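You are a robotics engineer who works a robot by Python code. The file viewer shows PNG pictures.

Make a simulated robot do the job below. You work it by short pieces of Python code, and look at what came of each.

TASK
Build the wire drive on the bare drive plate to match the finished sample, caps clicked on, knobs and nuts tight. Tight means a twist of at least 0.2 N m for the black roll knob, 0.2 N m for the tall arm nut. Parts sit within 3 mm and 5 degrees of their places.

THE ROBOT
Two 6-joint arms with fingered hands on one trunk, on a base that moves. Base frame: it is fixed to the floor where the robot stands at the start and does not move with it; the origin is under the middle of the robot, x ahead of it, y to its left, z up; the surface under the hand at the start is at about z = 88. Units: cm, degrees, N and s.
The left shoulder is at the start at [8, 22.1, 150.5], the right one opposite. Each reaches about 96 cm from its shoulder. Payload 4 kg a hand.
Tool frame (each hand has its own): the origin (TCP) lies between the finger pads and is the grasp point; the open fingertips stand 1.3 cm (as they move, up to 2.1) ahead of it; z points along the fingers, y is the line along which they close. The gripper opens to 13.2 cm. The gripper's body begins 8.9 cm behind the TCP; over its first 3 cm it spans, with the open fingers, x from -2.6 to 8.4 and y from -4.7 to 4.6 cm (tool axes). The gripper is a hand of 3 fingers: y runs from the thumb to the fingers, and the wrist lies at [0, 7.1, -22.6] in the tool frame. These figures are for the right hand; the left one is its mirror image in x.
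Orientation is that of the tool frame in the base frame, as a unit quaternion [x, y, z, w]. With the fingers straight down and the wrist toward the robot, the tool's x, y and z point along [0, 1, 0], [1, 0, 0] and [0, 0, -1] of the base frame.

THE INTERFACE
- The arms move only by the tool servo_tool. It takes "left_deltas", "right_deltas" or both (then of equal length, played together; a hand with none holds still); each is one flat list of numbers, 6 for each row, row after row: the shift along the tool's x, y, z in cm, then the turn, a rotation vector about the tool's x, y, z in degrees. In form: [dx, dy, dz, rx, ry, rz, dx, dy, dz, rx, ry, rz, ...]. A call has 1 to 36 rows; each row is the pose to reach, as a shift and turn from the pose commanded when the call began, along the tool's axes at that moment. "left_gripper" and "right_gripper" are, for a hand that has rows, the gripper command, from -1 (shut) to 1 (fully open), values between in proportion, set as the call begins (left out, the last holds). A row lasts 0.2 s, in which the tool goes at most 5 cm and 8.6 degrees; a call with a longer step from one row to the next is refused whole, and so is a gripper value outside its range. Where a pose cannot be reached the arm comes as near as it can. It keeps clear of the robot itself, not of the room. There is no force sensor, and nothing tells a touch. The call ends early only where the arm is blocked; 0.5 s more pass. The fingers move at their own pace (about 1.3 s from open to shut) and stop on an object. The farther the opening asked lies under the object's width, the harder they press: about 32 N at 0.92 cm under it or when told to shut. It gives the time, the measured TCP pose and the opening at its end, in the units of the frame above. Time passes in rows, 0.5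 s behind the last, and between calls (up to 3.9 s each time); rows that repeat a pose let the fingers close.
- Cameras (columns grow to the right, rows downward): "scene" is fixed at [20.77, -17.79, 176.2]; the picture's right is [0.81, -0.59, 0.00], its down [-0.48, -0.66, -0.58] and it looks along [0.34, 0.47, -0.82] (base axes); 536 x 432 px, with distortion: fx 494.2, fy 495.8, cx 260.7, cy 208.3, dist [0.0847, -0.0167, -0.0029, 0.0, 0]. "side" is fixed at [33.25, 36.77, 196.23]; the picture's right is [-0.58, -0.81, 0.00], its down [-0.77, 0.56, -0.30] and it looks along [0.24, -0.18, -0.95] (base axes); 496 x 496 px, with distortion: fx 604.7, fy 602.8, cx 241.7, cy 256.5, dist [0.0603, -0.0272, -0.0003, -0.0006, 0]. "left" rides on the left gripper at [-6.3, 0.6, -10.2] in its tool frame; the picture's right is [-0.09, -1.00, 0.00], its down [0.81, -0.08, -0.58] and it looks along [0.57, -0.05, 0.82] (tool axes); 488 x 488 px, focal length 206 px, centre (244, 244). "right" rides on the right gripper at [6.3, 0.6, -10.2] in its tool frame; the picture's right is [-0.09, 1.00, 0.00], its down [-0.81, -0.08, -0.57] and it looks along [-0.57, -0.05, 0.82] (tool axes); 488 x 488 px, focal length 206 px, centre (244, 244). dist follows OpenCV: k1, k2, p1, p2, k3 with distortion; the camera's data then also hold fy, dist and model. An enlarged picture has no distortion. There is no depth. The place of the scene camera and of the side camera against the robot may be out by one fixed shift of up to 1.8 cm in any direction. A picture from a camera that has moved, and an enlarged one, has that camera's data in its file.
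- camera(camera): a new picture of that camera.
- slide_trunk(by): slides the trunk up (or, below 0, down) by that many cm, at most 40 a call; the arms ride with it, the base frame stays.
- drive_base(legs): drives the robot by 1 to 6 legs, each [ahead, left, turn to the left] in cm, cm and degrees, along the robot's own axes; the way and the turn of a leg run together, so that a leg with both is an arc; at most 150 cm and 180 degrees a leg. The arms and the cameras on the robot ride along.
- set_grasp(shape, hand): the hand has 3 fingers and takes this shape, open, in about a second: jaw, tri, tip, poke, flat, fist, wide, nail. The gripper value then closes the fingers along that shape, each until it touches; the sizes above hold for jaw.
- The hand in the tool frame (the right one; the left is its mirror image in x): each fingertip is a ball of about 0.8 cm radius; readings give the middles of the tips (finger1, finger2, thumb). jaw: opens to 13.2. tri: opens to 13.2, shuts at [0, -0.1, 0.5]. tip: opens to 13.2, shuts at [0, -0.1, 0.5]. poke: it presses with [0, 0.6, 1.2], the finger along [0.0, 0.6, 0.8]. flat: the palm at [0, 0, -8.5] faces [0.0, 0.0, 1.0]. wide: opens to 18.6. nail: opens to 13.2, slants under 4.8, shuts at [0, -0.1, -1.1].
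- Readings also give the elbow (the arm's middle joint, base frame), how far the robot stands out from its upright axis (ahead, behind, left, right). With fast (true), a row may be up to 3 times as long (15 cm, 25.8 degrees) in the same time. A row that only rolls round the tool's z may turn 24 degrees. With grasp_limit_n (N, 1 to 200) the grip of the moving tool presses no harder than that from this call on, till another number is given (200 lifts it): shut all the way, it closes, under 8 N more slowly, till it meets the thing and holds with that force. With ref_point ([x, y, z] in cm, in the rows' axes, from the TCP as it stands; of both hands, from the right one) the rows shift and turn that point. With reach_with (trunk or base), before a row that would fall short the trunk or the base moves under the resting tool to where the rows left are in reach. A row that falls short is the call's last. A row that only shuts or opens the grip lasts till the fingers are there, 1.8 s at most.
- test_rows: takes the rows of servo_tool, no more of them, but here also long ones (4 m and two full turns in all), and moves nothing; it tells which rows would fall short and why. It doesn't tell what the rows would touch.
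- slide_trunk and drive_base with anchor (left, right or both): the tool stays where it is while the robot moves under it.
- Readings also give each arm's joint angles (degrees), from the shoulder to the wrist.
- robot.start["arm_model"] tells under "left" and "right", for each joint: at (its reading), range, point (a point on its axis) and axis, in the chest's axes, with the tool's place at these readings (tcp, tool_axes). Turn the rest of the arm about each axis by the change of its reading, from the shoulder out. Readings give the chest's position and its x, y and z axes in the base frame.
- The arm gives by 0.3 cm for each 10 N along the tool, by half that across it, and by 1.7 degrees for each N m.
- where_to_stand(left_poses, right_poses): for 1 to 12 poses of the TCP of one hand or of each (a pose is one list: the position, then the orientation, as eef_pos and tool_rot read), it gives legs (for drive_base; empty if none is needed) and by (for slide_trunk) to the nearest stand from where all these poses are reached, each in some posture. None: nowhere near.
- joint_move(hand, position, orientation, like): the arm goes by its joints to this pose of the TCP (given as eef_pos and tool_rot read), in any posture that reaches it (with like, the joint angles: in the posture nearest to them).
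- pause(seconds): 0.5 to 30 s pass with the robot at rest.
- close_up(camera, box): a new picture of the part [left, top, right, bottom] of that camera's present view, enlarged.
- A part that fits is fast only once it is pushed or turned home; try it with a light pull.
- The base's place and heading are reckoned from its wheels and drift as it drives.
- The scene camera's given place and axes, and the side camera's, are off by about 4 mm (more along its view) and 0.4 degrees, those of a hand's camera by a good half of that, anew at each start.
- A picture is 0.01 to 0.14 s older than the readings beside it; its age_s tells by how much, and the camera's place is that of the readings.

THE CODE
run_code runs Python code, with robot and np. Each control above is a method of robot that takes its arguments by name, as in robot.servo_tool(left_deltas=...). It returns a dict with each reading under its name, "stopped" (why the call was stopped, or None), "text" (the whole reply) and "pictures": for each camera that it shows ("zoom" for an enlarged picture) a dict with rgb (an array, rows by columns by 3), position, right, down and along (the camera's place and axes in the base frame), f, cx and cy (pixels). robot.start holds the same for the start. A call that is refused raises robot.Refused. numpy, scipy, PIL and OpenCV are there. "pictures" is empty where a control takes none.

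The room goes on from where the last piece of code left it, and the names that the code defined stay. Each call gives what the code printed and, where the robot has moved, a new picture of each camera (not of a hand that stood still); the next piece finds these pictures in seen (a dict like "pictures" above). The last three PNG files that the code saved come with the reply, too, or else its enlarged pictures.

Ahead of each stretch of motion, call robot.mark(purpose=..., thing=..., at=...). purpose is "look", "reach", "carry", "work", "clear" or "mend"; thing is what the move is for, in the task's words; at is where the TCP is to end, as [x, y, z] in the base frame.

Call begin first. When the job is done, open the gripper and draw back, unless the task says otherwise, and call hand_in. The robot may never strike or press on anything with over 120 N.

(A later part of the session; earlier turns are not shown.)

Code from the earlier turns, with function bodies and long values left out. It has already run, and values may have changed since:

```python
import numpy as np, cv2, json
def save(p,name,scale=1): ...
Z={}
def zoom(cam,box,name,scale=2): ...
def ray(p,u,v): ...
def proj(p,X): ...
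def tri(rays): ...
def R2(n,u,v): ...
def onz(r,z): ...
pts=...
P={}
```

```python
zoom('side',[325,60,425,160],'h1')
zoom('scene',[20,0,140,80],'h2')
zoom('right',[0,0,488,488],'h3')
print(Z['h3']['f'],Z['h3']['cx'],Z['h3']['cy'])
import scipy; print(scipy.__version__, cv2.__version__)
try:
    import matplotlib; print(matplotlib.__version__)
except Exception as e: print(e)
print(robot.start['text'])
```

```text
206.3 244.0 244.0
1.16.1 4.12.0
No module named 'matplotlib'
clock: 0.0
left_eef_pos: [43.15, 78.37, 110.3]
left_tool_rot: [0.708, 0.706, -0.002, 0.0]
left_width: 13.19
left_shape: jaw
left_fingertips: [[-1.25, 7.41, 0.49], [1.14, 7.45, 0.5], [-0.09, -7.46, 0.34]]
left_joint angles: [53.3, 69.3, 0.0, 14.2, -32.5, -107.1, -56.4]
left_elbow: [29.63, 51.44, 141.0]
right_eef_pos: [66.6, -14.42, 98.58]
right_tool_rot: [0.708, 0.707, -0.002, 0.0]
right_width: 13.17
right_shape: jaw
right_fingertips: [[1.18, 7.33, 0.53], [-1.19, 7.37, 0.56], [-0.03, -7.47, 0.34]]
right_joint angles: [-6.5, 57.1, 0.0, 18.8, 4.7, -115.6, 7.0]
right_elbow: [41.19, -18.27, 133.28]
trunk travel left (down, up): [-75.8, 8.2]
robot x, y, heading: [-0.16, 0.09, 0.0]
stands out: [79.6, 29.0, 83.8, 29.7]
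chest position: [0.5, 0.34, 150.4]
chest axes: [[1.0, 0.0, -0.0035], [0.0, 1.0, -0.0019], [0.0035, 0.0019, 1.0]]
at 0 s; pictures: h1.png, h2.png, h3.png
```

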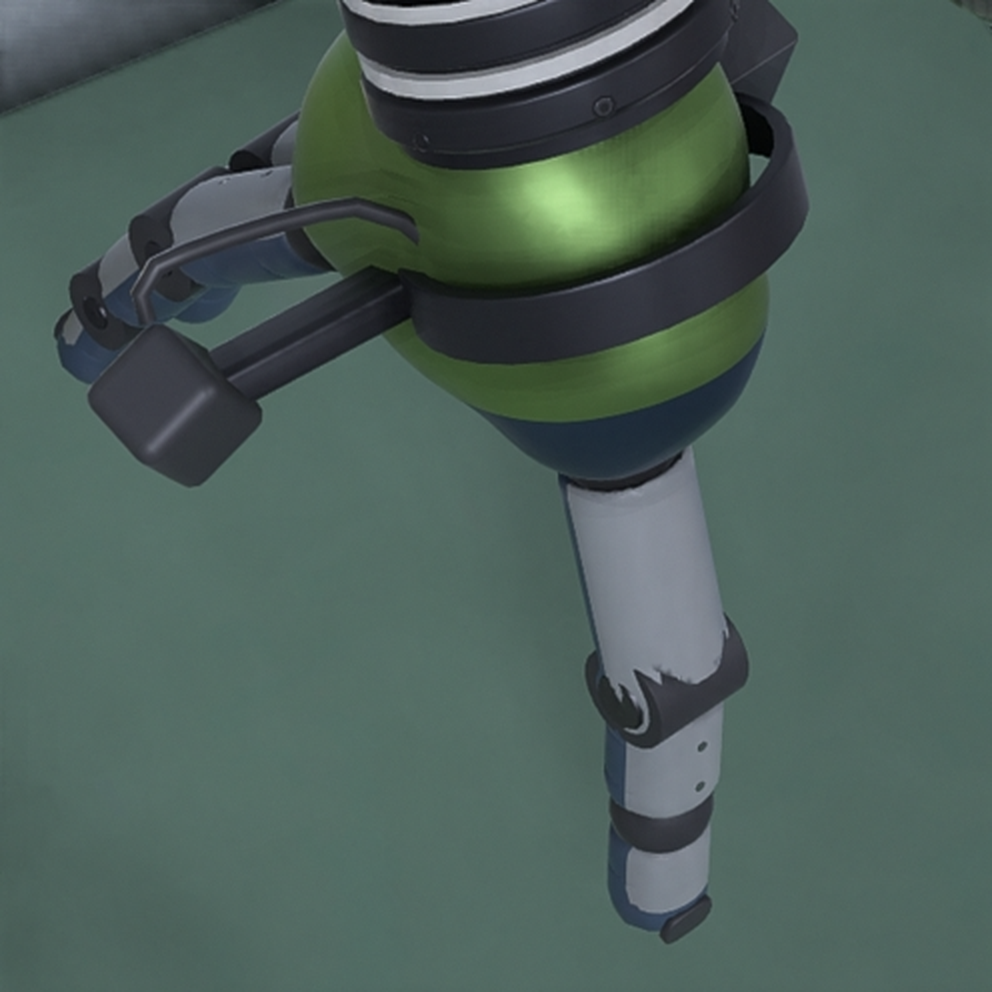

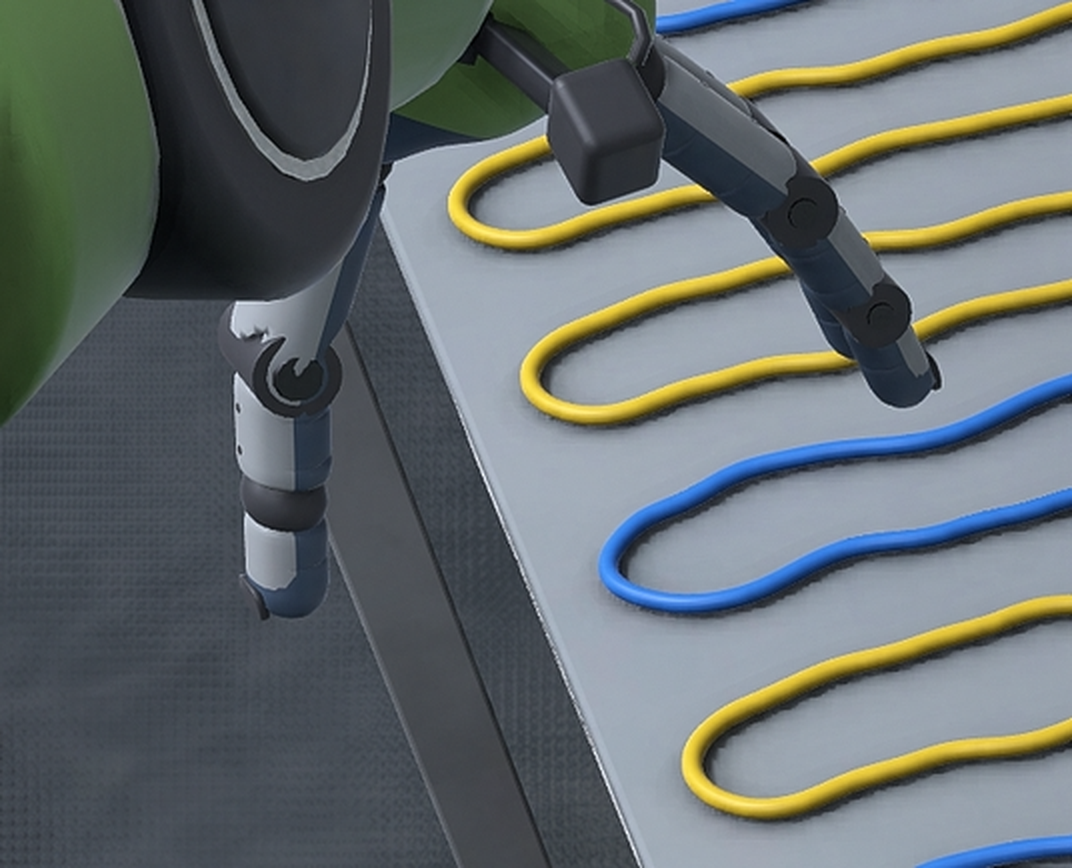

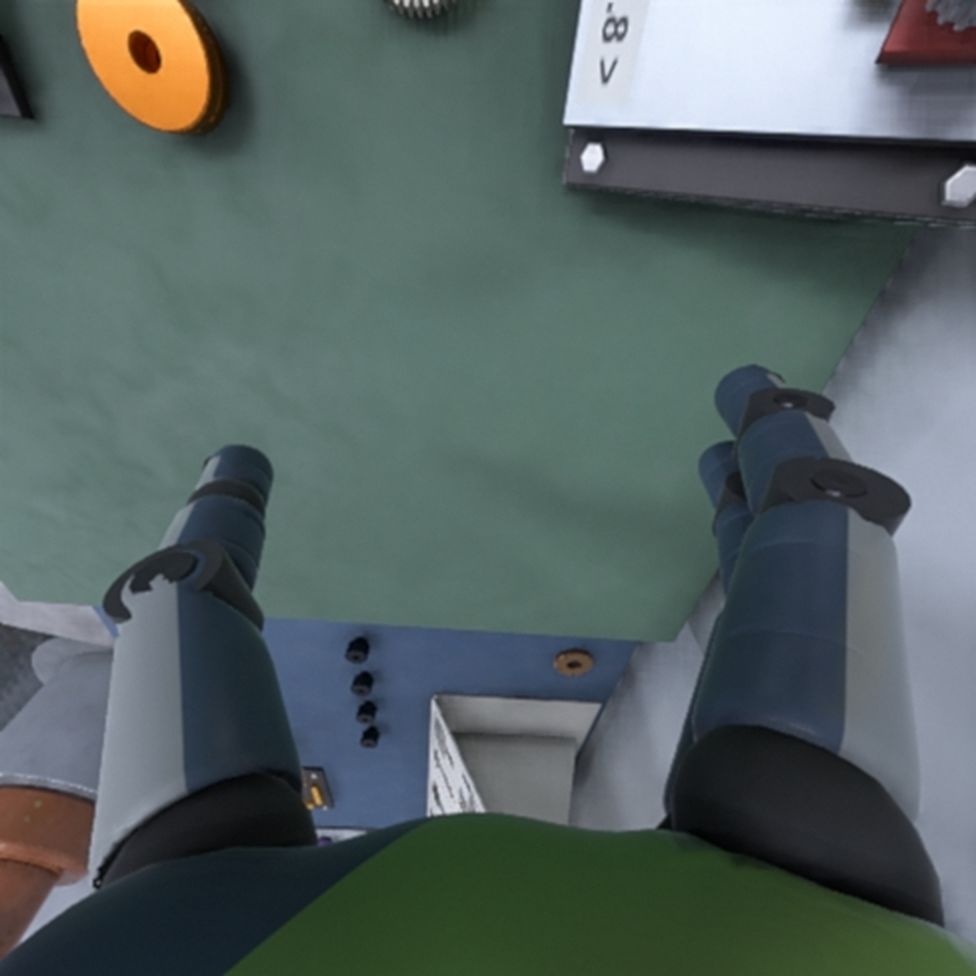

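```python
from scipy.spatial.transform import Rotation as Rot
from scipy.optimize import least_squares
from scipy import ndimage
AM=robot.start['arm_model']
def fk(hand,q,full=False):
    m=AM[hand]; R=np.eye(3); t=np.zeros(3); pts=[]
    for i in range(7):
        a=np.array(m['axis'][i]); p=np.array(m['point'][i]); pts.append(R@p+t)
        if np.linalg.norm(a)<0.5: continue
        a=a/np.linalg.norm(a)
        Ri=Rot.from_rotvec(a*np.radians(q[i]-m['at'][i])).as_matrix()
        t=R@(p-Ri@p)+t; R=R@Ri
    T=np.array(m['tool_axes']).T
    U,_,Vt=np.linalg.svd(T); T=U@Vt
    if full: return R@np.array(m['tcp'])+t, R@T, np.array(pts)
    return R@np.array(m['tcp'])+t, R@T
def Rdown(yaw):
    # yaw 0: tool y along base +x ; yaw is about base +z
    return Rot.from_euler('z',yaw,degrees=True).as_matrix()@np.array([[0,1,0],[1,0,0],[0,0,-1.]]).T
def ik(hand,pos,R,q0,chest):
    m=AM[hand]; idx=[0,1,3,4,5,6]
    lo=np.array([m['range'][i][0] for i in idx]);hi=np.array([m['range'][i][1] for i in idx])
    def f(x):
        q=np.zeros(7);q[idx]=x;p,Rr=fk(hand,q)
        return np.r_[p+chest-pos,Rot.from_matrix(Rr@R.T).as_rotvec()*30]
    s=least_squares(f,np.clip(np.array(q0)[idx],lo+.01,hi-.01),bounds=(lo,hi))
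    q=np.zeros(7);q[idx]=s.x
    return q,np.linalg.norm(s.fun)
ch0=np.array([0.5,0.34,150.4])
for hand in ['right','left']:
    for tr in [0,-10]:
        print(hand,tr)
        for sgn in [1,-1]:
            q=[0,40,0,60,0,-100,0]
            for yaw in range(0,sgn*200,sgn*30):
                q,e=ik(hand,np.array([48,8,92.]),Rdown(yaw),q,ch0+[0,0,tr]); print('  ',yaw,q.round(0),round(e,2))
```

```text
right 0
   0 [ -33.   33.    0.   49.   23. -115.   37.] 2.41
   30 [ -36.   44.    0.   29.    4. -115.    6.] 3.27
   60 [ -40.   40.    0.   36.  -14. -115.  -22.] 3.14
   90 [ -43.   27.    0.   62.  -31. -115.  -54.] 0.19
   120 [ -45.   21.    0.   72.  -39. -101.  -80.] 0.0
   150 [ -45.   15.    0.   81.  -38.  -84. -105.] 0.0
   180 [ -42.   10.    0.   87.  -28.  -68. -134.] 0.0
   0 [ -33.   33.    0.   49.   23. -115.   37.] 2.41
   -30 [ -30.   24.    0.   66.   36. -110.   67.] 0.0
   -60 [-29.  18.   0.  76.  40. -94.  92.] 0.0
   -90 [-30.  12.   0.  84.  35. -76. 118.] 0.0
   -120 [-33.   8.   0.  89.  19. -62. 150.] 0.0
   -150 [-31.   6.   0.  90.   8. -56. 172.] 5.47
   -180 [-20.   2.   0.  89.  19. -46. 172.] 17.85
right -10
   0 [ -32.   64.    0.    2.   21. -110.   32.] 8.09
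   30 [ -36.   65.    0.    2.    4. -115.    6.] 7.22
   60 [ -40.   65.    0.    2.  -14. -113.  -20.] 7.55
   90 [ -43.   64.    0.    2.  -29. -106.  -45.] 9.02
   120 [-45.  63.   0.   2. -39. -93. -68.] 11.38
   150 [-46.  63.   0.   2. -42. -77. -91.] 14.2
   180 [ -44.   63.    0.    2.  -35.  -59. -120.] 16.81
   0 [ -32.   64.    0.    2.   21. -110.   32.] 8.09
   -30 [ -30.   64.    0.    2.   34. -100.   56.] 10.02
   -60 [-28.  63.   0.   2.  41. -86.  78.] 12.66
   -90 [-29.  63.   0.   2.  41. -69. 103.] 15.48
   -120 [-32.  63.   0.   2.  26. -52. 139.] 17.69
   -150 [-33.  63.   0.   2.   9. -45. 172.] 18.93
   -180 [-24.  59.   0.   2.  22. -38. 172.] 24.77
left 0
   0 [ -18.   20.    0.   64.   14. -115.   22.] 7.88
   30 [ -14.   13.    0.   79.   31. -115.   54.] 3.62
   60 [ -11.    9.    0.   88.   40. -108.   79.] 0.0
   90 [-10.   4.   0.  95.  39. -90. 103.] 0.0
   120 [-13.  -1.   0. 100.  30. -72. 130.] 0.0
   150 [-18.  -4.   0. 103.   9. -60. 166.] 0.0
   180 [ -7.  -7.   0. 103.  12. -54. 172.] 10.14
   0 [ -18.   20.    0.   64.   14. -115.   22.] 7.88
   -30 [ -21.   29.    0.   47.   -7. -115.  -11.] 8.38
   -60 [ -23.   14.    0.   75.  -26. -115.  -45.] 5.31
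   -90 [ -28.   11.    0.   86.  -38. -113.  -72.] 0.0
   -120 [-29.   5.   0.  93. -40. -96. -96.] 0.0
   -150 [ -28.   -0.    0.   99.  -34.  -77. -121.] 0.0
   -180 [ -23.   -4.    0.  103.  -17.  -63. -154.] 0.0
left -10
   0 [ -20.    8.    0.   91.   16. -115.   28.] 15.24
   30 [ -17.    9.    0.   96.   34. -115.   64.] 9.93
   60 [ -11.   10.    0.  102.   43. -115.   91.] 2.33
   90 [ -10.    6.    0.  108.   41. -103.  114.] 0.0
   120 [-12.   2.   0. 114.  28. -87. 138.] 0.0
   150 [-17.  -1.   0. 117.   8. -77. 169.] 0.0
   180 [ -7.  -5.   0. 118.  10. -71. 172.] 11.24
   0 [ -20.    8.    0.   91.   16. -115.   28.] 15.24
   -30 [ -19.    8.    0.   90.   -9. -115.  -15.] 16.05
   -60 [ -21.    8.    0.   94.  -30. -115.  -54.] 11.92
   -90 [ -26.   10.    0.  100.  -41. -115.  -83.] 4.8
   -120 [ -29.    8.    0.  106.  -42. -108. -107.] 0.0
   -150 [ -28.    3.    0.  113.  -33.  -91. -130.] 0.0
   -180 [ -23.   -1.    0.  117.  -15.  -79. -159.] 0.0
at 0 s; pictures: none, as the robot has not moved
```

```python
zoom('side',[246,246,496,496],'b1')
zoom('scene',[100,160,380,432],'b2')
zoom('side',[0,246,250,496],'b3')
```

```text
at 0 s; pictures: b1.png, b2.png, b3.png
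```

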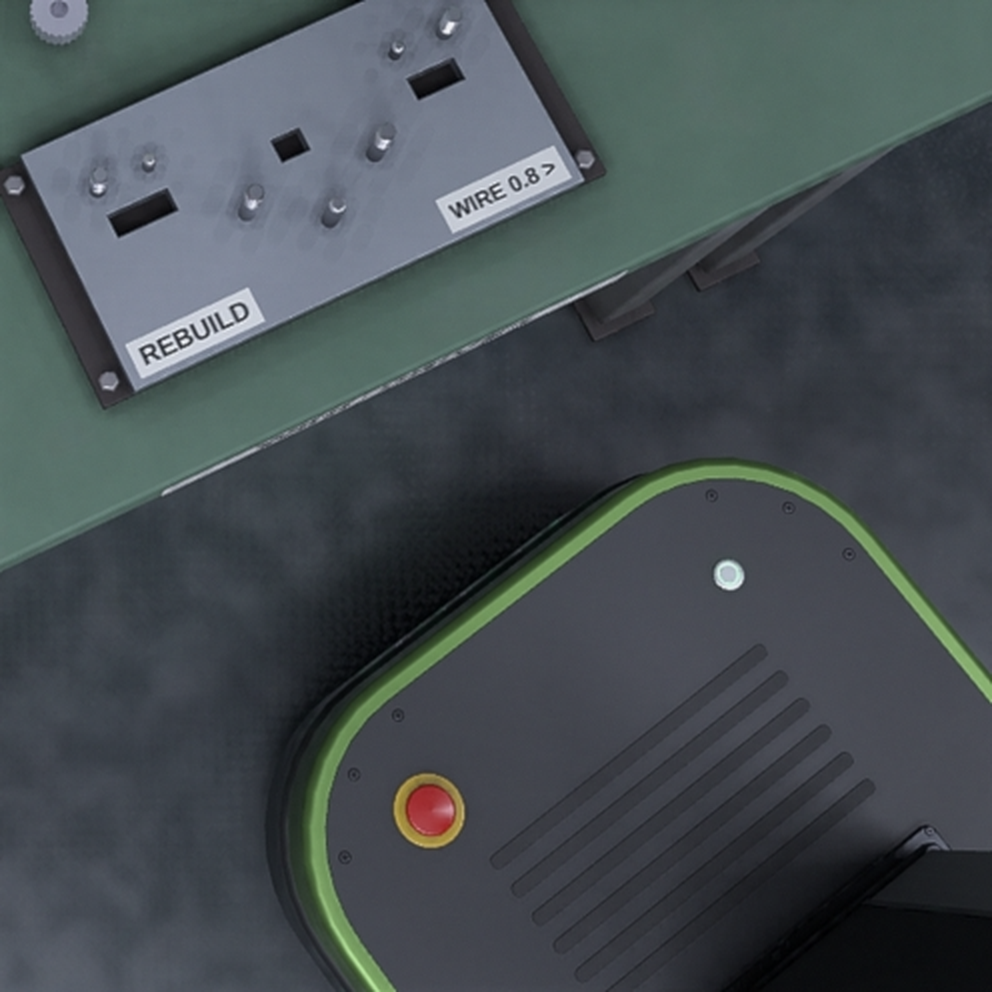

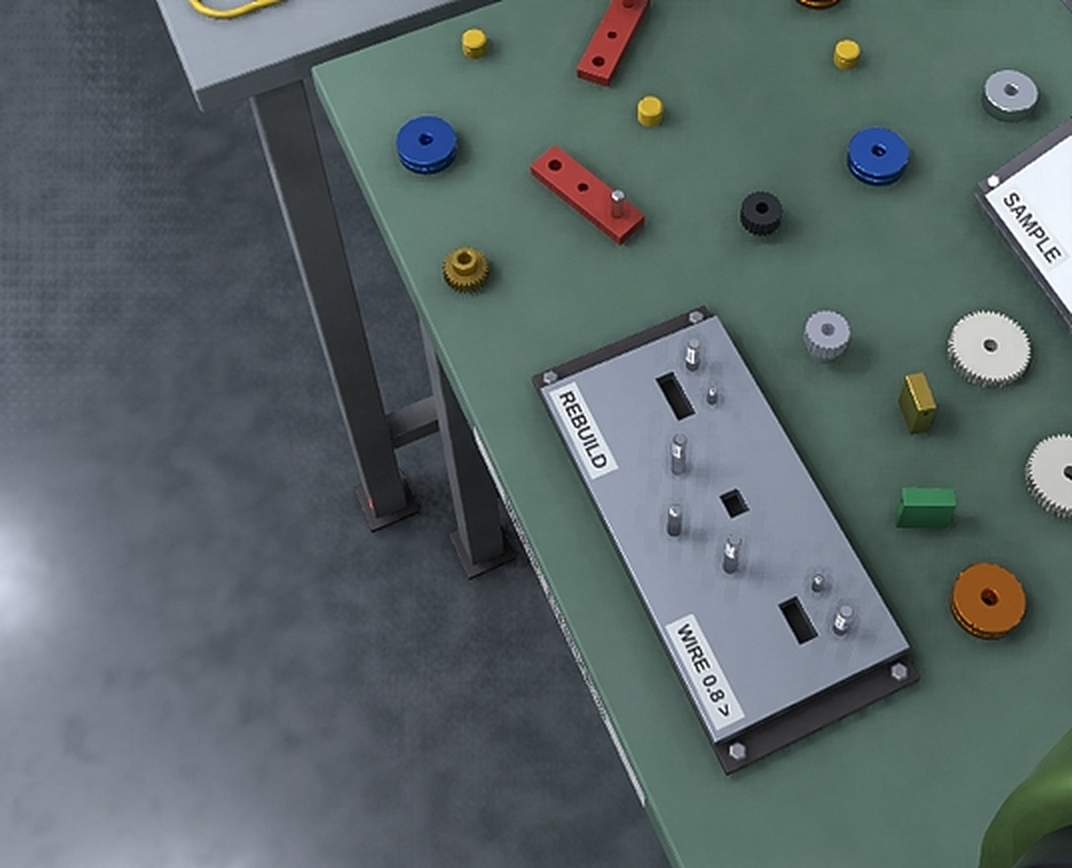

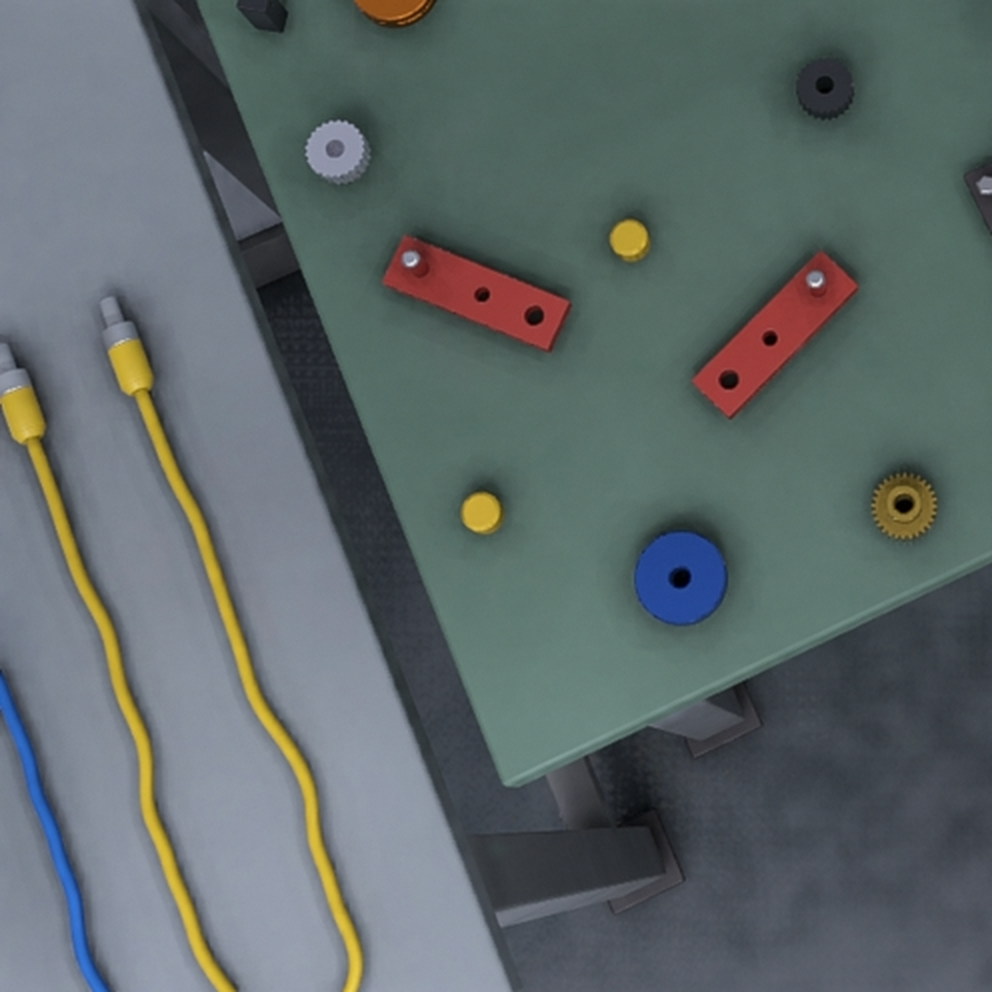

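```python
for n,u,v,z in [('b1',596,341,-1),('b1',655,313,-1),('b1',700,291,-1),('b1',759,263,-1),('b3',695,757,-1),('b3',761,725,-1),('b3',616,912,-1),('b3',682,880,-1),('b2',470,577,-1),('b2',513,559,-1),('b3',508,785,86),('b1',0,570,86),('b1',992,100,86),('b1',500,555,28),('b1',330,720,28),('b1',700,460,28),('b1',275,850,20),('b1',930,825,30),('b1',760,975,30)]:
    print(n,u,v,onz(R2(n,u,v),z).round(1))
zoom('right',[20,0,130,110],'c1')
zoom('right',[270,20,380,130],'c2')
zoom('side',[270,80,353,163],'c3')
```

```text
b1 596 341 [ 33.4 -25.5  -1. ]
b1 655 313 [ 32.4 -31.   -1. ]
b1 700 291 [ 31.6 -35.2  -1. ]
b1 759 263 [ 30.5 -40.8  -1. ]
b3 695 757 [48.1 51.4 -1. ]
b3 761 725 [47.1 45.8 -1. ]
b3 616 912 [42.1 62.7 -1. ]
b3 682 880 [41.1 57.3 -1. ]
b2 470 577 [47.6 44.6 -1. ]
b2 513 559 [52.8 43.5 -1. ]
b3 508 785 [45.3 52.2 86. ]
b1 0 570 [41.  30.4 86. ]
b1 992 100 [ 31.2 -20.8  86. ]
b1 500 555 [25.9 -1.4 28. ]
b1 330 720 [24.1 14.8 28. ]
b1 700 460 [ 22.8 -16.8  28. ]
b1 275 850 [19.1 22.2 20. ]
b1 930 825 [ -4.  -12.8  30. ]
b1 760 975 [-4.4  2.3 30. ]
at 0 s; pictures: c1.png, c2.png, c3.png
```

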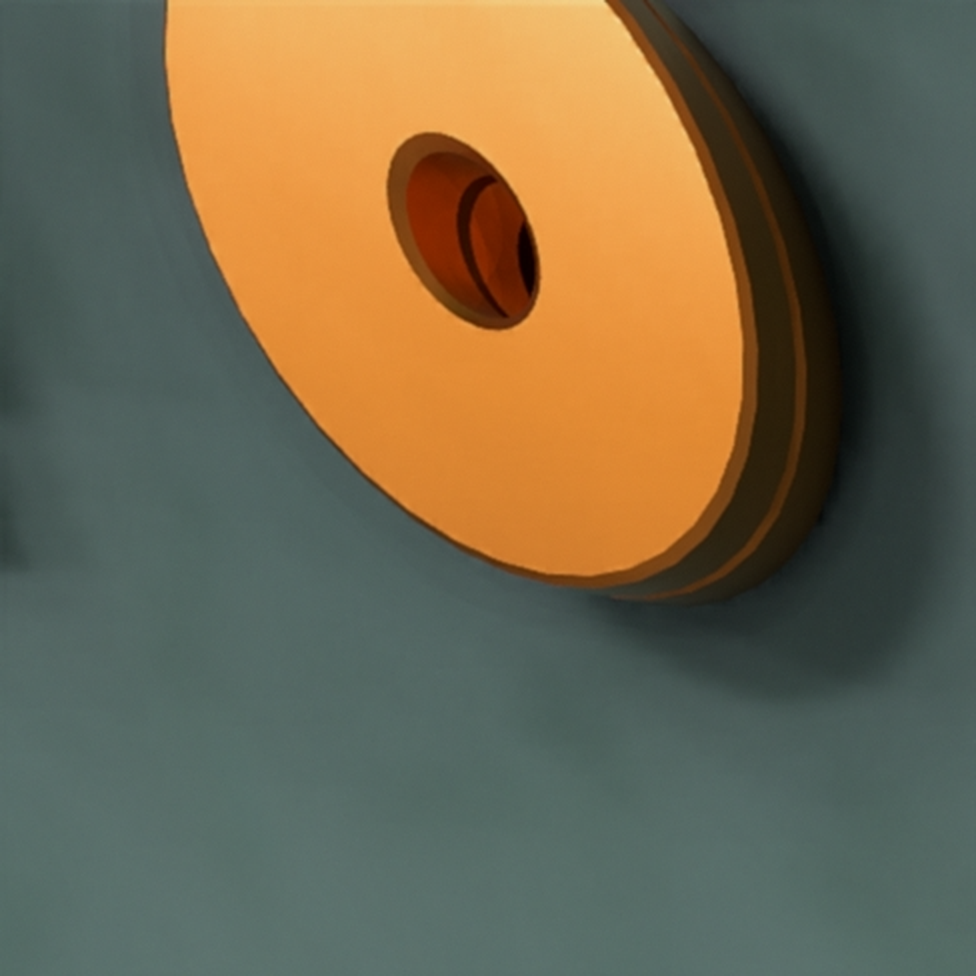

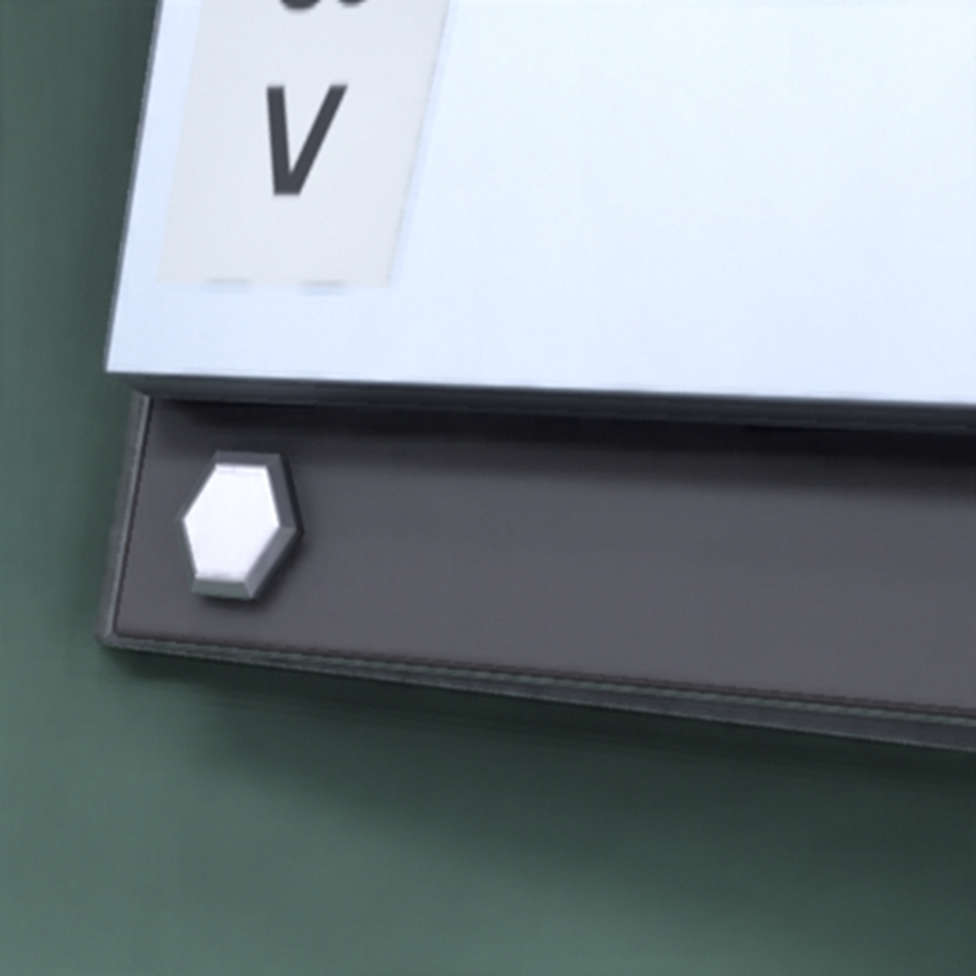

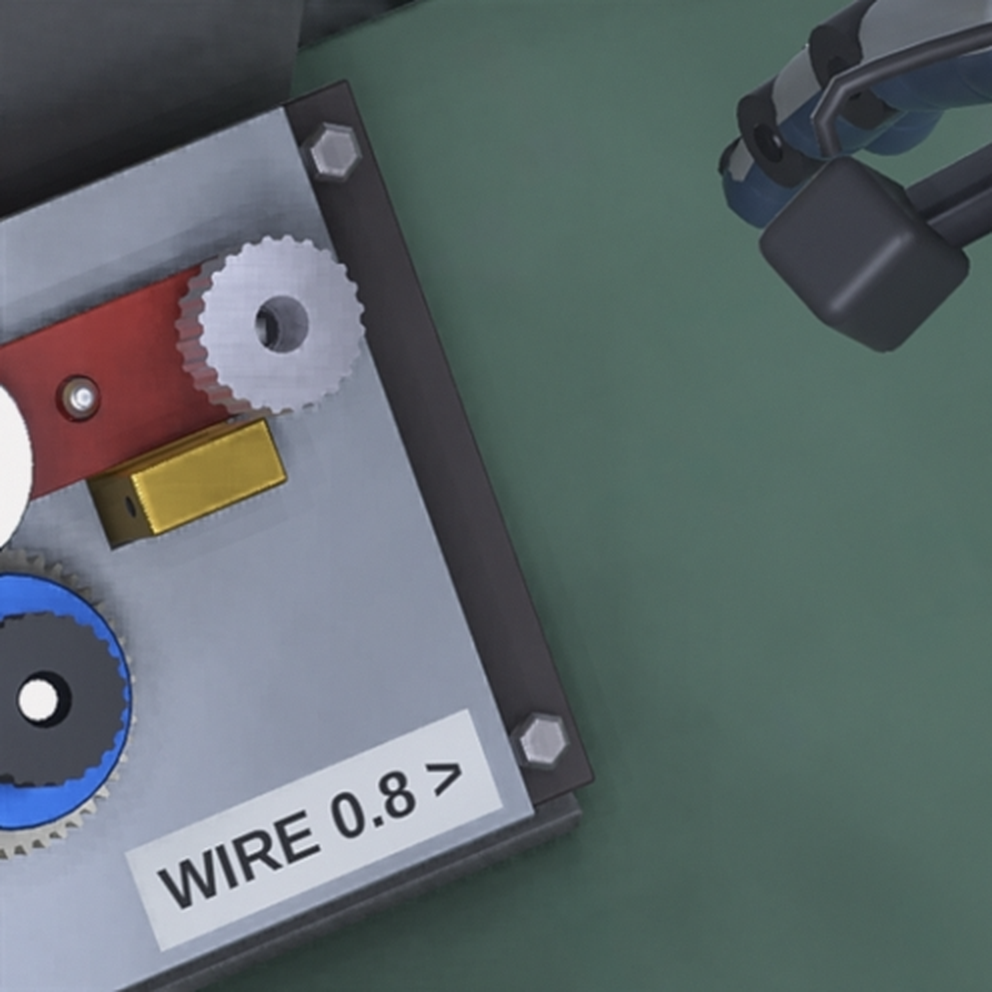

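```python
zoom('scene',[425,250,515,340],'d1')
zoom('left',[0,0,200,200],'d2')
zoom('scene',[170,10,280,140],'d3')
zoom('right',[400,10,488,110],'d4')
```

```text
at 0 s; pictures: d2.png, d3.png, d4.png
```

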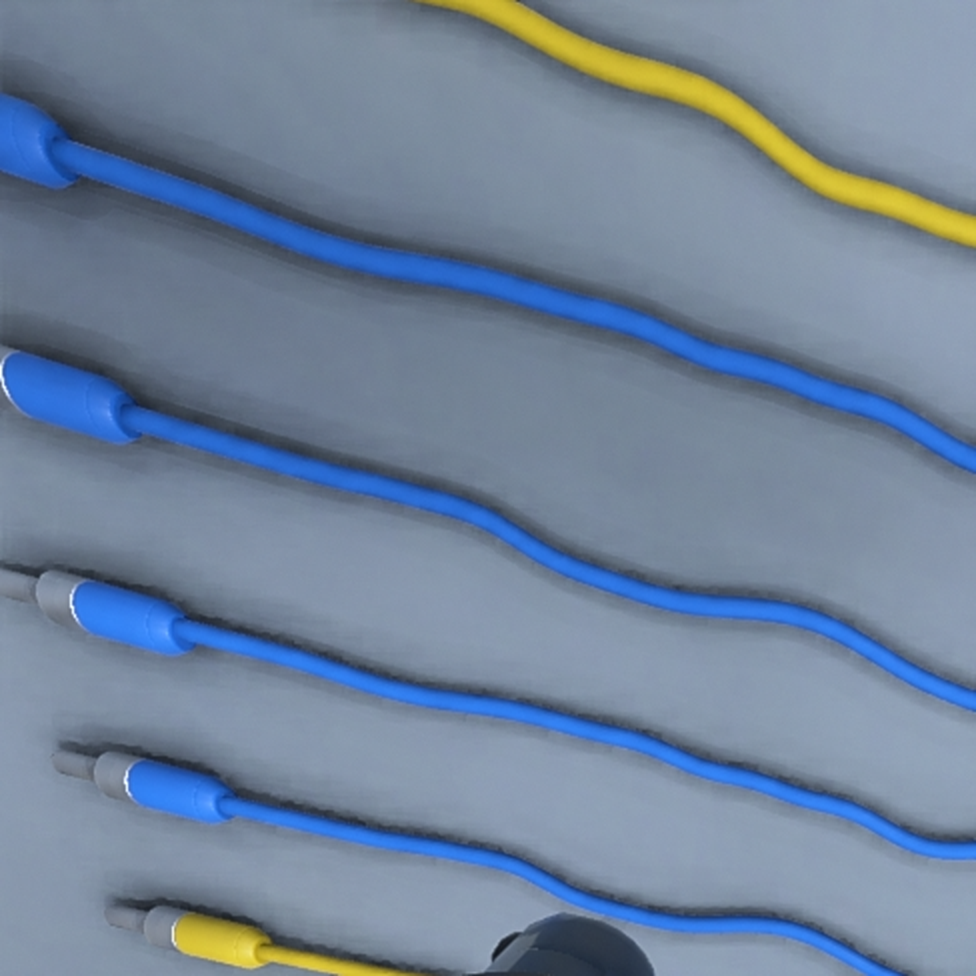

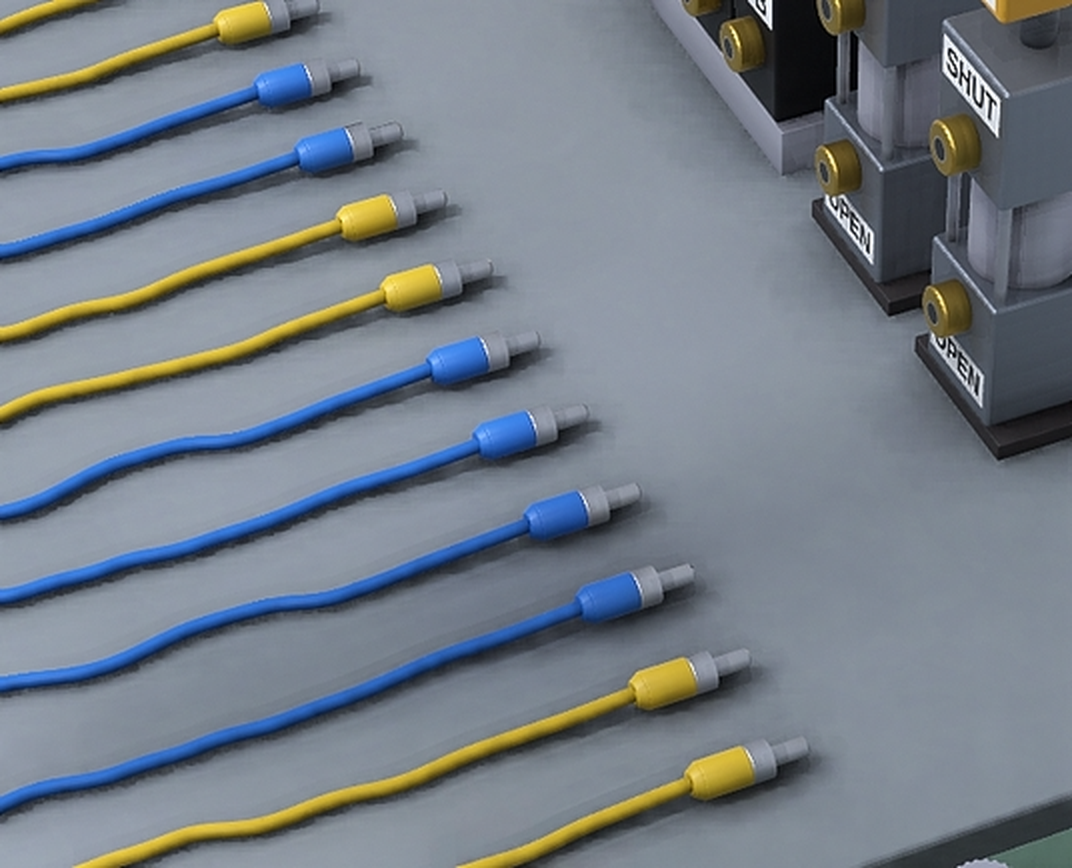

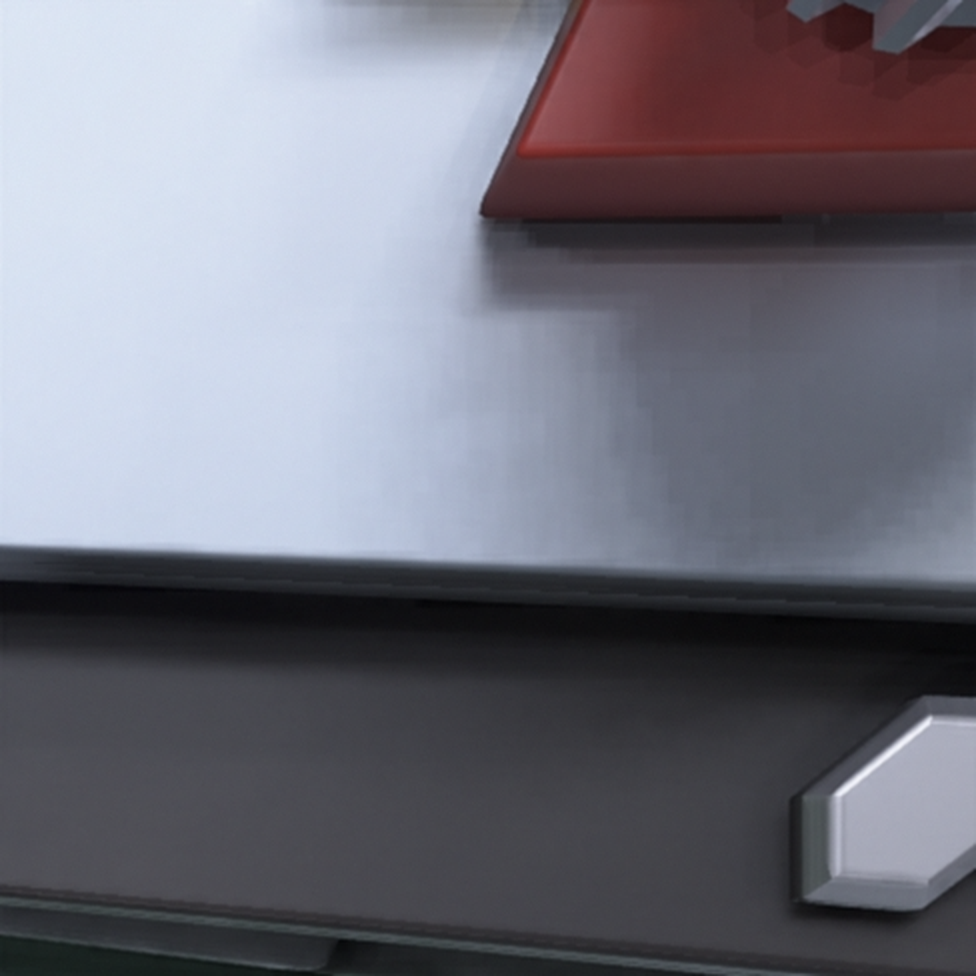

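View /workdir/runs/start0/d1.png

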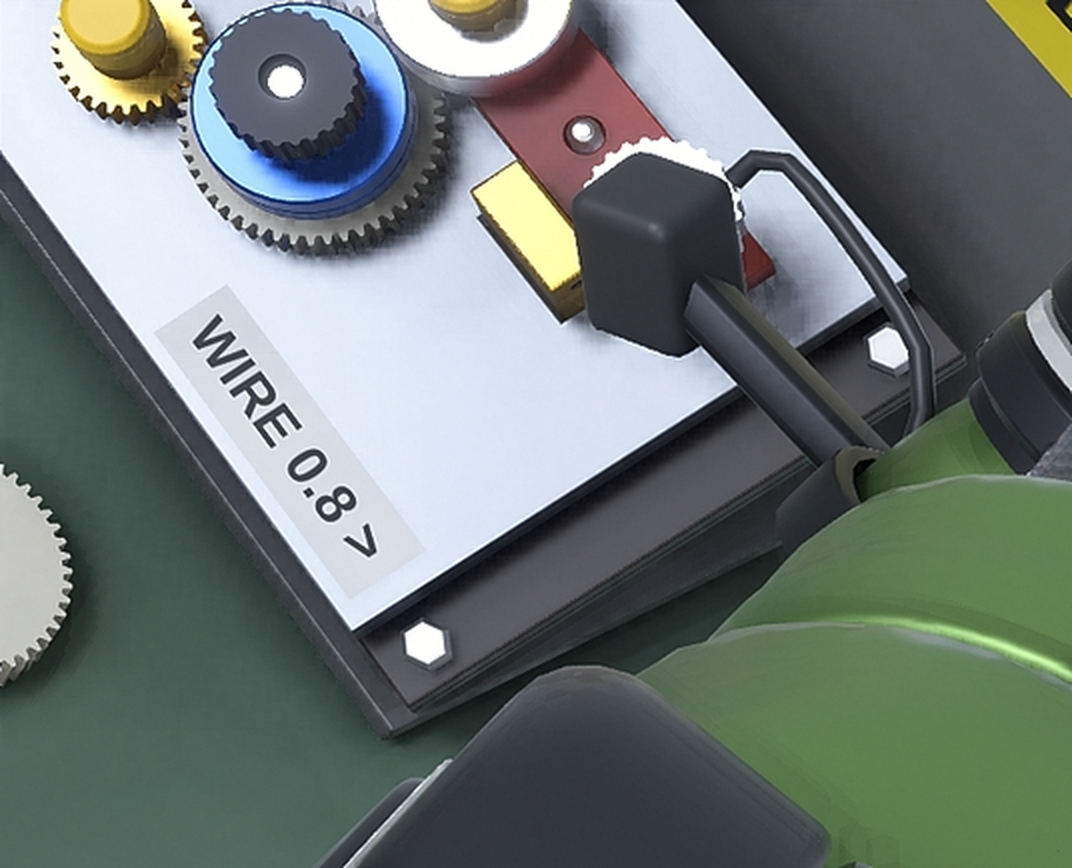

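```python
lib=r'''
from scipy.sparse import lil_matrix
CAMS=['scene','side','left','right']
def meta(p,cam,stop=None,stand=None):
    return dict(cam=cam,stop=ST['stop'] if stop is None else stop,stand=ST['stand'] if stand is None else stand,position=np.array(p['position'],float),
        R=orth(np.stack([p['right'],p['down'],p['along']],1)),f=p['f'],cx=p['cx'],cy=p['cy'])
def orth(M):
    U,_,Vt=np.linalg.svd(M); return U@Vt
def rv(w): return Rot.from_rotvec(w).as_matrix()
def standT(s,S=None):
    a=(CAL['stand'] if S is None else S).get(s,np.zeros(6))
    R=rv(a[3:]); c=np.array([50,15,90.])
    return R, c-R@c+a[:3]
def corr(m,C=None,N=None,S=None):
    c=(CAL['cam'] if C is None else C)[m['cam']]
    R=m['R']@rv(c[3:]); pos=m['position']+m['R']@c[:3]
    if m['cam'] in('left','right'):
        n=(CAL['stop'] if N is None else N).get((m['cam'],m['stop']))
        if n is not None: pos=pos+n[:3]; R=rv(n[3:])@R
        Rs,ts=standT(m['stand'],S); R=Rs@R; pos=Rs@pos+ts
    return R,pos
def cview(m):
    R,pos=corr(m); v=dict(m); v.update(position=pos,right=R[:,0],down=R[:,1],along=R[:,2]); return v
def addobs(m,name,uv,sig=1.0):
    m={k:v for k,v in m.items() if k!='rgb'}
    OBS[(m['cam'],m['stop'] if m['cam'] in('left','right') else 0,name)]=dict(m=m,name=name,xy=np.array([(uv[0]-m['cx'])/m['f'],(uv[1]-m['cy'])/m['f']]),sig=sig/m['f'])
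def BA(verbose=True,thr=2.5,extra=None):
    obs=list(OBS.values())
    cnt={}
    for o in obs: cnt[o['name']]=cnt.get(o['name'],0)+1
    obs=[o for o in obs if cnt[o['name']]>1 or o['name'] in KNOWN]
    names=sorted({o['name'] for o in obs}); ni={n:i for i,n in enumerate(names)}
    stops=sorted({(o['m']['cam'],o['m']['stop']) for o in obs if o['m']['cam'] in('left','right')}); si={s:i for i,s in enumerate(stops)}
    stands=sorted({o['m']['stand'] for o in obs if o['m']['cam'] in('left','right')}-{0}); di={s:i for i,s in enumerate(stands)}
    for n in names:
        if n not in PT:
            PT[n]=KNOWN[n][0].copy() if n in KNOWN else tri([(lambda R,pos,o:(pos,R@np.r_[o['xy'],1]/np.linalg.norm(np.r_[o['xy'],1])))(*corr(o['m']),o) for o in obs if o['name']==n])[0]
    oS=24; oD=oS+6*len(stops); oP=oD+6*len(stands)
    x0=np.r_[np.concatenate([CAL['cam'][c] for c in CAMS]),np.ravel([CAL['stop'].get(s,np.zeros(6)) for s in stops]),np.ravel([CAL['stand'].get(s,np.zeros(6)) for s in stands]),np.ravel([PT[n] for n in names])]
    ci=np.array([CAMS.index(o['m']['cam']) for o in obs]); pi=np.array([ni[o['name']] for o in obs])
    ish=ci>=2
    sidx=np.array([si.get((o['m']['cam'],o['m']['stop']),-1) if h else -1 for o,h in zip(obs,ish)])
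    didx=np.array([di.get(o['m']['stand'],-1) if h else -1 for o,h in zip(obs,ish)])
    R0=np.array([o['m']['R'] for o in obs]); p0=np.array([o['m']['position'] for o in obs]); xy=np.array([o['xy'] for o in obs]); sg=np.array([o['sig'] for o in obs])
    Rsc=orth(np.stack([robot.start['pictures']['scene'][k] for k in('right','down','along')],1)); Rsi=orth(np.stack([robot.start['pictures']['side'][k] for k in('right','down','along')],1))
    kn=[n for n in names if n in KNOWN]; cc=np.array([50,15,90.])
    def res(x,raw=False):
        C=x[:24].reshape(4,6); N=np.vstack([x[oS:oD].reshape(-1,6),np.zeros(6)]); D=np.vstack([x[oD:oP].reshape(-1,6),np.zeros(6)]); X=x[oP:].reshape(-1,3)
        R=rv(N[:,3:])[sidx]@R0@rv(C[:,3:])[ci]; pos=p0+np.einsum('nij,nj->ni',R0,C[ci,:3])+N[sidx,:3]
        Rd=rv(D[:,3:])[didx]; R=Rd@R; pos=np.einsum('nij,nj->ni',Rd,pos-cc)+cc+D[didx,:3]
        Y=np.einsum('nji,nj->ni',R,X[pi]-pos); e=(Y[:,:2]/Y[:,2:]-xy)
        if raw: return e/sg[:,None],e*Y[:,2:]
        e=e/sg[:,None]; nn=np.linalg.norm(e,axis=1,keepdims=True); e=e/(1+(nn/2.5)**2)**0.25
        a=Rsc@C[0,:3]; b=Rsi@C[1,:3]
        r=[e.ravel(),(a-b)/0.5,(a+b)/2/1.2,C[:2,3:].ravel()/np.radians(.3),C[2:,:3].ravel()/0.17,C[2:,3:].ravel()/np.radians(.2),
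           (N[:-1]/np.r_[[SIGP]*3,[np.radians(SIGR)]*3]).ravel(),(D[:-1]/np.r_[1,1,.05,np.radians(.05),np.radians(.05),np.radians(1)]).ravel()]
        for n in kn: r.append((X[ni[n]]-KNOWN[n][0])/KNOWN[n][1])
        for grp,s in LEVEL:
            g=[ni[n] for n in grp if n in ni]
            if len(g)>1: r.append((X[g,2]-X[g,2].mean())/s)
        return np.concatenate(r)
    x=x0.copy()
    for it in range(12):
        r0=res(x); J=np.empty((len(r0),len(x)))
        for j in range(len(x)):
            h=1e-6; x[j]+=h; J[:,j]=(res(x)-r0)/h; x[j]-=h
        H=J.T@J; dx=-np.linalg.solve(H+1e-6*np.eye(len(x)),J.T@r0)
        a=1.
        while a>1e-3 and np.sum(res(x+a*dx)**2)>np.sum(r0**2): a/=2
        x=x+a*dx
        if np.abs(a*dx).max()<3e-4: break
    sd=np.sqrt(np.diag(np.linalg.inv(H)))
    for i,c in enumerate(CAMS): CAL['cam'][c]=x[6*i:6*i+6].copy()
    for s,i in si.items(): CAL['stop'][s]=x[oS+6*i:oS+6*i+6].copy()
    for s,i in di.items(): CAL['stand'][s]=x[oD+6*i:oD+6*i+6].copy()
    for n,i in ni.items(): PT[n]=x[oP+3*i:oP+3*i+3].copy(); SD[n]=sd[oP+3*i:oP+3*i+3]
    e,ecm=res(x,True)
    if verbose:
        for i,c in enumerate(CAMS): print(c,CAL['cam'][c][:3].round(3),np.degrees(CAL['cam'][c][3:]).round(3),'sd',sd[6*i:6*i+3].round(3),np.degrees(sd[6*i+3:6*i+6]).round(3))
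        for s in stops[-40:]:
            if s[1]>=ST['stop']-3: print(s,CAL['stop'][s][:3].round(3),np.degrees(CAL['stop'][s][3:]).round(3))
        for s in stands: print('stand',s,CAL['stand'][s][:3].round(3),np.degrees(CAL['stand'][s][3:]).round(3))
        print('rms',np.sqrt((e**2).mean()).round(2),'n',len(obs))
        for o,a,b in zip(obs,e,ecm):
            if np.linalg.norm(a)>thr: print('  out',o['m']['cam'],o['m']['stop'],o['name'],a.round(1),b.round(3))
'''
ST=dict(stop=0,stand=0); CAL=dict(cam={c:np.zeros(6) for c in ['scene','side','left','right']},stop={},stand={}); OBS={}; PT={}; SD={}; KNOWN={}; LEVEL=[]; SIGP=0.03; SIGR=0.07
exec(lib)
camof=dict(s1='side',s2='side',s3='scene',p1='side',p2='side',p3='scene',q1='scene',q2='side',q3='side',r1='scene',r2='side',r3='scene',h1='side',h2='scene',h3='right',c1='right',c2='right',c3='side',d1='scene',d2='left',d3='scene',d4='right',b3='side')
pts2={k:v for k,v in pts.items() if not k.startswith('blk') and k!='shaftP2'}
pts2['orange1']=pts2['orange1']+[('c1',464,230)]
pts2.update(sboltFR=[('c2',230,522),('c3',543,740),('d1',425,643)],sFR=[('c2',107,371),('c3',535,813),('d1',354,630)],sboltBR=[('c3',335,151),('d1',887,349),('d4',932,797)],
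 plug1=[('d2',62,151),('d3',581,606)],plug2=[('d2',126,415),('d3',528,524)],plug3=[('d2',178,630),('d3',478,444)],plug4=[('d2',222,804),('d3',431,369)],plug5=[('d2',259,947),('d3',385,296)],
 thR=[('h1',655,880)],thL=[('h2',286,577)],f1L=[('h2',896,372)])
def tool(hand,r): return np.array(r[hand+'_eef_pos'],float),Rot.from_quat(r[hand+'_tool_rot']).as_matrix()
p,R=tool('right',robot.start); KNOWN['thR']=(p+R@[0,-7.47,0.35],0.12)
p,R=tool('left',robot.start); KNOWN['thL']=(p+R@[0,-7.47,0.35],0.12); KNOWN['f1L']=(p+R@[-1.2,7.41,0.5],0.12)
for k,v in pts2.items():
    for n,u,w in v: addobs(meta(Z[n],camof[n]),k,(u/2,w/2),2.0 if k.startswith(('plug','th','f1')) else 0.8)
LEVEL=[(['plateBL','plateFL','plateBR','plateFR'],0.03),(['gear1','gear2'],.03),(['nut1','nut2'],.03),(['orange1','orange2','blue1','blue2'],.03),(['cap1','cap2','cap3'],.04),(['knob1','knob2'],.03),(['roller1','roller2'],.03),(['shaftL','shaftR'],.03),(['studL','studR'],.03),(['plug1','plug2','plug3','plug4','plug5'],.1)]
BA()
for k in sorted(PT): print(k,PT[k].round(2),SD[k].round(2))
```

```text
scene [-1.139 -1.057  0.243] [ 0.097 -0.248 -0.143] sd [0.285 0.231 0.202] [0.115 0.146 0.086]
side [-1.058  0.885 -0.771] [0.178 0.266 0.04 ] sd [0.332 0.352 0.258] [0.173 0.161 0.097]
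left [-0.074  0.024 -0.034] [ 0.017 -0.061 -0.062] sd [0.15  0.158 0.164] [0.194 0.176 0.182]
right [-0.04   0.133  0.043] [-0.036 -0.056 -0.053] sd [0.124 0.114 0.149] [0.18  0.162 0.146]
('left', 0) [0.002 0.    0.001] [-0.001 -0.011  0.002]
('right', 0) [-0.002 -0.004  0.001] [-0.003  0.01   0.001]
rms 0.27 n 133
arm1h1 [54.17 32.8  89.12] [0.11 0.14 0.26]
arm1h2 [53.69 35.35 89.11] [0.11 0.15 0.26]
arm1pin [54.77 29.78 91.27] [0.11 0.14 0.25]
arm2h1 [63.46 42.25 89.04] [0.14 0.17 0.27]
arm2h2 [61.25 40.87 89.11] [0.14 0.16 0.27]
arm2pin [66.07 43.87 91.35] [0.15 0.17 0.26]
blue1 [71.8  23.41 89.45] [0.15 0.12 0.2 ]
blue2 [47.71 41.98 89.45] [0.1  0.17 0.2 ]
br1 [61.    9.19 91.39] [0.11 0.11 0.21]
br2 [61.95  8.78 91.33] [0.12 0.11 0.21]
br3 [61.01  6.6  91.31] [0.11 0.11 0.21]
br4 [60.11  7.01 91.29] [0.11 0.11 0.21]
brb [60.07  7.04 88.14] [0.11 0.11 0.23]
bs1 [46.44  3.27 89.72] [0.1  0.12 0.22]
bs2 [47.66  3.02 89.62] [0.1  0.11 0.22]
bs3 [47.17  0.57 89.6 ] [0.1  0.12 0.22]
bs4 [45.97  0.82 89.65] [0.1  0.12 0.22]
cap1 [75.88 31.31 89.39] [0.17 0.13 0.22]
cap2 [61.66 35.39 89.39] [0.13 0.15 0.23]
cap3 [55.17 47.47 89.4 ] [0.12 0.18 0.23]
f1L [ 50.53  77.17 109.8 ] [0.1  0.11 0.1 ]
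gear1 [67.74  8.39 89.1 ] [0.13 0.11 0.21]
gear2 [65.64 -0.55 89.1 ] [0.13 0.11 0.21]
gr1 [56.02  3.98 91.35] [0.11 0.11 0.21]
gr2 [58.42  2.22 91.26] [0.11 0.11 0.21]
gr3 [57.75  1.37 91.34] [0.11 0.11 0.21]
gr4 [55.39  3.15 91.35] [0.11 0.11 0.21]
grb [55.39  3.13 88.21] [0.11 0.11 0.23]
gs1 [49.34 18.47 89.79] [0.09 0.12 0.23]
gs2 [50.54 18.2  89.68] [0.1  0.12 0.23]
gs3 [49.94 15.17 89.62] [0.09 0.12 0.23]
gs4 [48.76 15.42 89.62] [0.09 0.12 0.23]
knob1 [62.25 24.13 90.08] [0.12 0.12 0.23]
knob2 [90.39 39.62 90.08] [0.23 0.15 0.23]
ks1 [47.76 10.23 89.74] [0.09 0.11 0.23]
ks2 [48.97  9.98 89.62] [0.1  0.11 0.22]
ks3 [48.67  8.5  89.61] [0.1  0.11 0.22]
ks4 [47.48  8.76 89.65] [0.09 0.11 0.22]
nut1 [59.41 14.42 91.09] [0.11 0.11 0.21]
nut2 [72.45 43.96 91.09] [0.16 0.16 0.21]
orange1 [56.41 -3.26 89.45] [0.11 0.11 0.2 ]
orange2 [78.58 37.61 89.45] [0.17 0.14 0.2 ]
pinL [51.22 15.31 90.94] [0.1  0.12 0.22]
pinR [48.85  2.78 90.94] [0.1  0.11 0.22]
pinion [44.53 32.24 90.03] [0.1  0.15 0.25]
plateBL [55.06 19.71 89.63] [0.1  0.12 0.21]
plateBR [50.76 -2.8  89.63] [0.1  0.12 0.21]
plateFL [43.35 21.97 89.62] [0.09 0.13 0.21]
plateFR [39.04 -0.54 89.62] [0.1  0.12 0.21]
plug1 [71.65 68.09 86.22] [0.23 0.22 0.3 ]
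plug2 [72.66 73.26 86.22] [0.24 0.25 0.31]
plug3 [73.7  78.48 86.22] [0.25 0.29 0.31]
plug4 [74.67 83.59 86.21] [0.27 0.33 0.32]
plug5 [75.6  88.62 86.22] [0.28 0.38 0.32]
roller1 [82.59 21.92 89.47] [0.19 0.12 0.23]
roller2 [87.3  32.79 89.46] [0.21 0.13 0.23]
sFR [69.92 -6.46 90.79] [0.13 0.12 0.2 ]
sboltBR [79.35 -9.02 95.7 ] [0.15 0.13 0.18]
sboltFR [70.89 -7.41 90.7 ] [0.13 0.12 0.2 ]
shaftL [46.89 12.99 93.64] [0.09 0.12 0.2 ]
shaftP [44.44 10.15 92.56] [0.09 0.12 0.22]
shaftR [45.63  6.54 93.64] [0.09 0.12 0.2 ]
studL [51.72 17.84 92.41] [0.09 0.12 0.2 ]
studR [48.34  0.25 92.41] [0.1  0.12 0.2 ]
thL [ 35.68  78.36 109.93] [0.1  0.11 0.11]
thR [ 59.14 -14.36  98.23] [0.1  0.11 0.12]
at 0 s; pictures: none, as the robot has not moved
```

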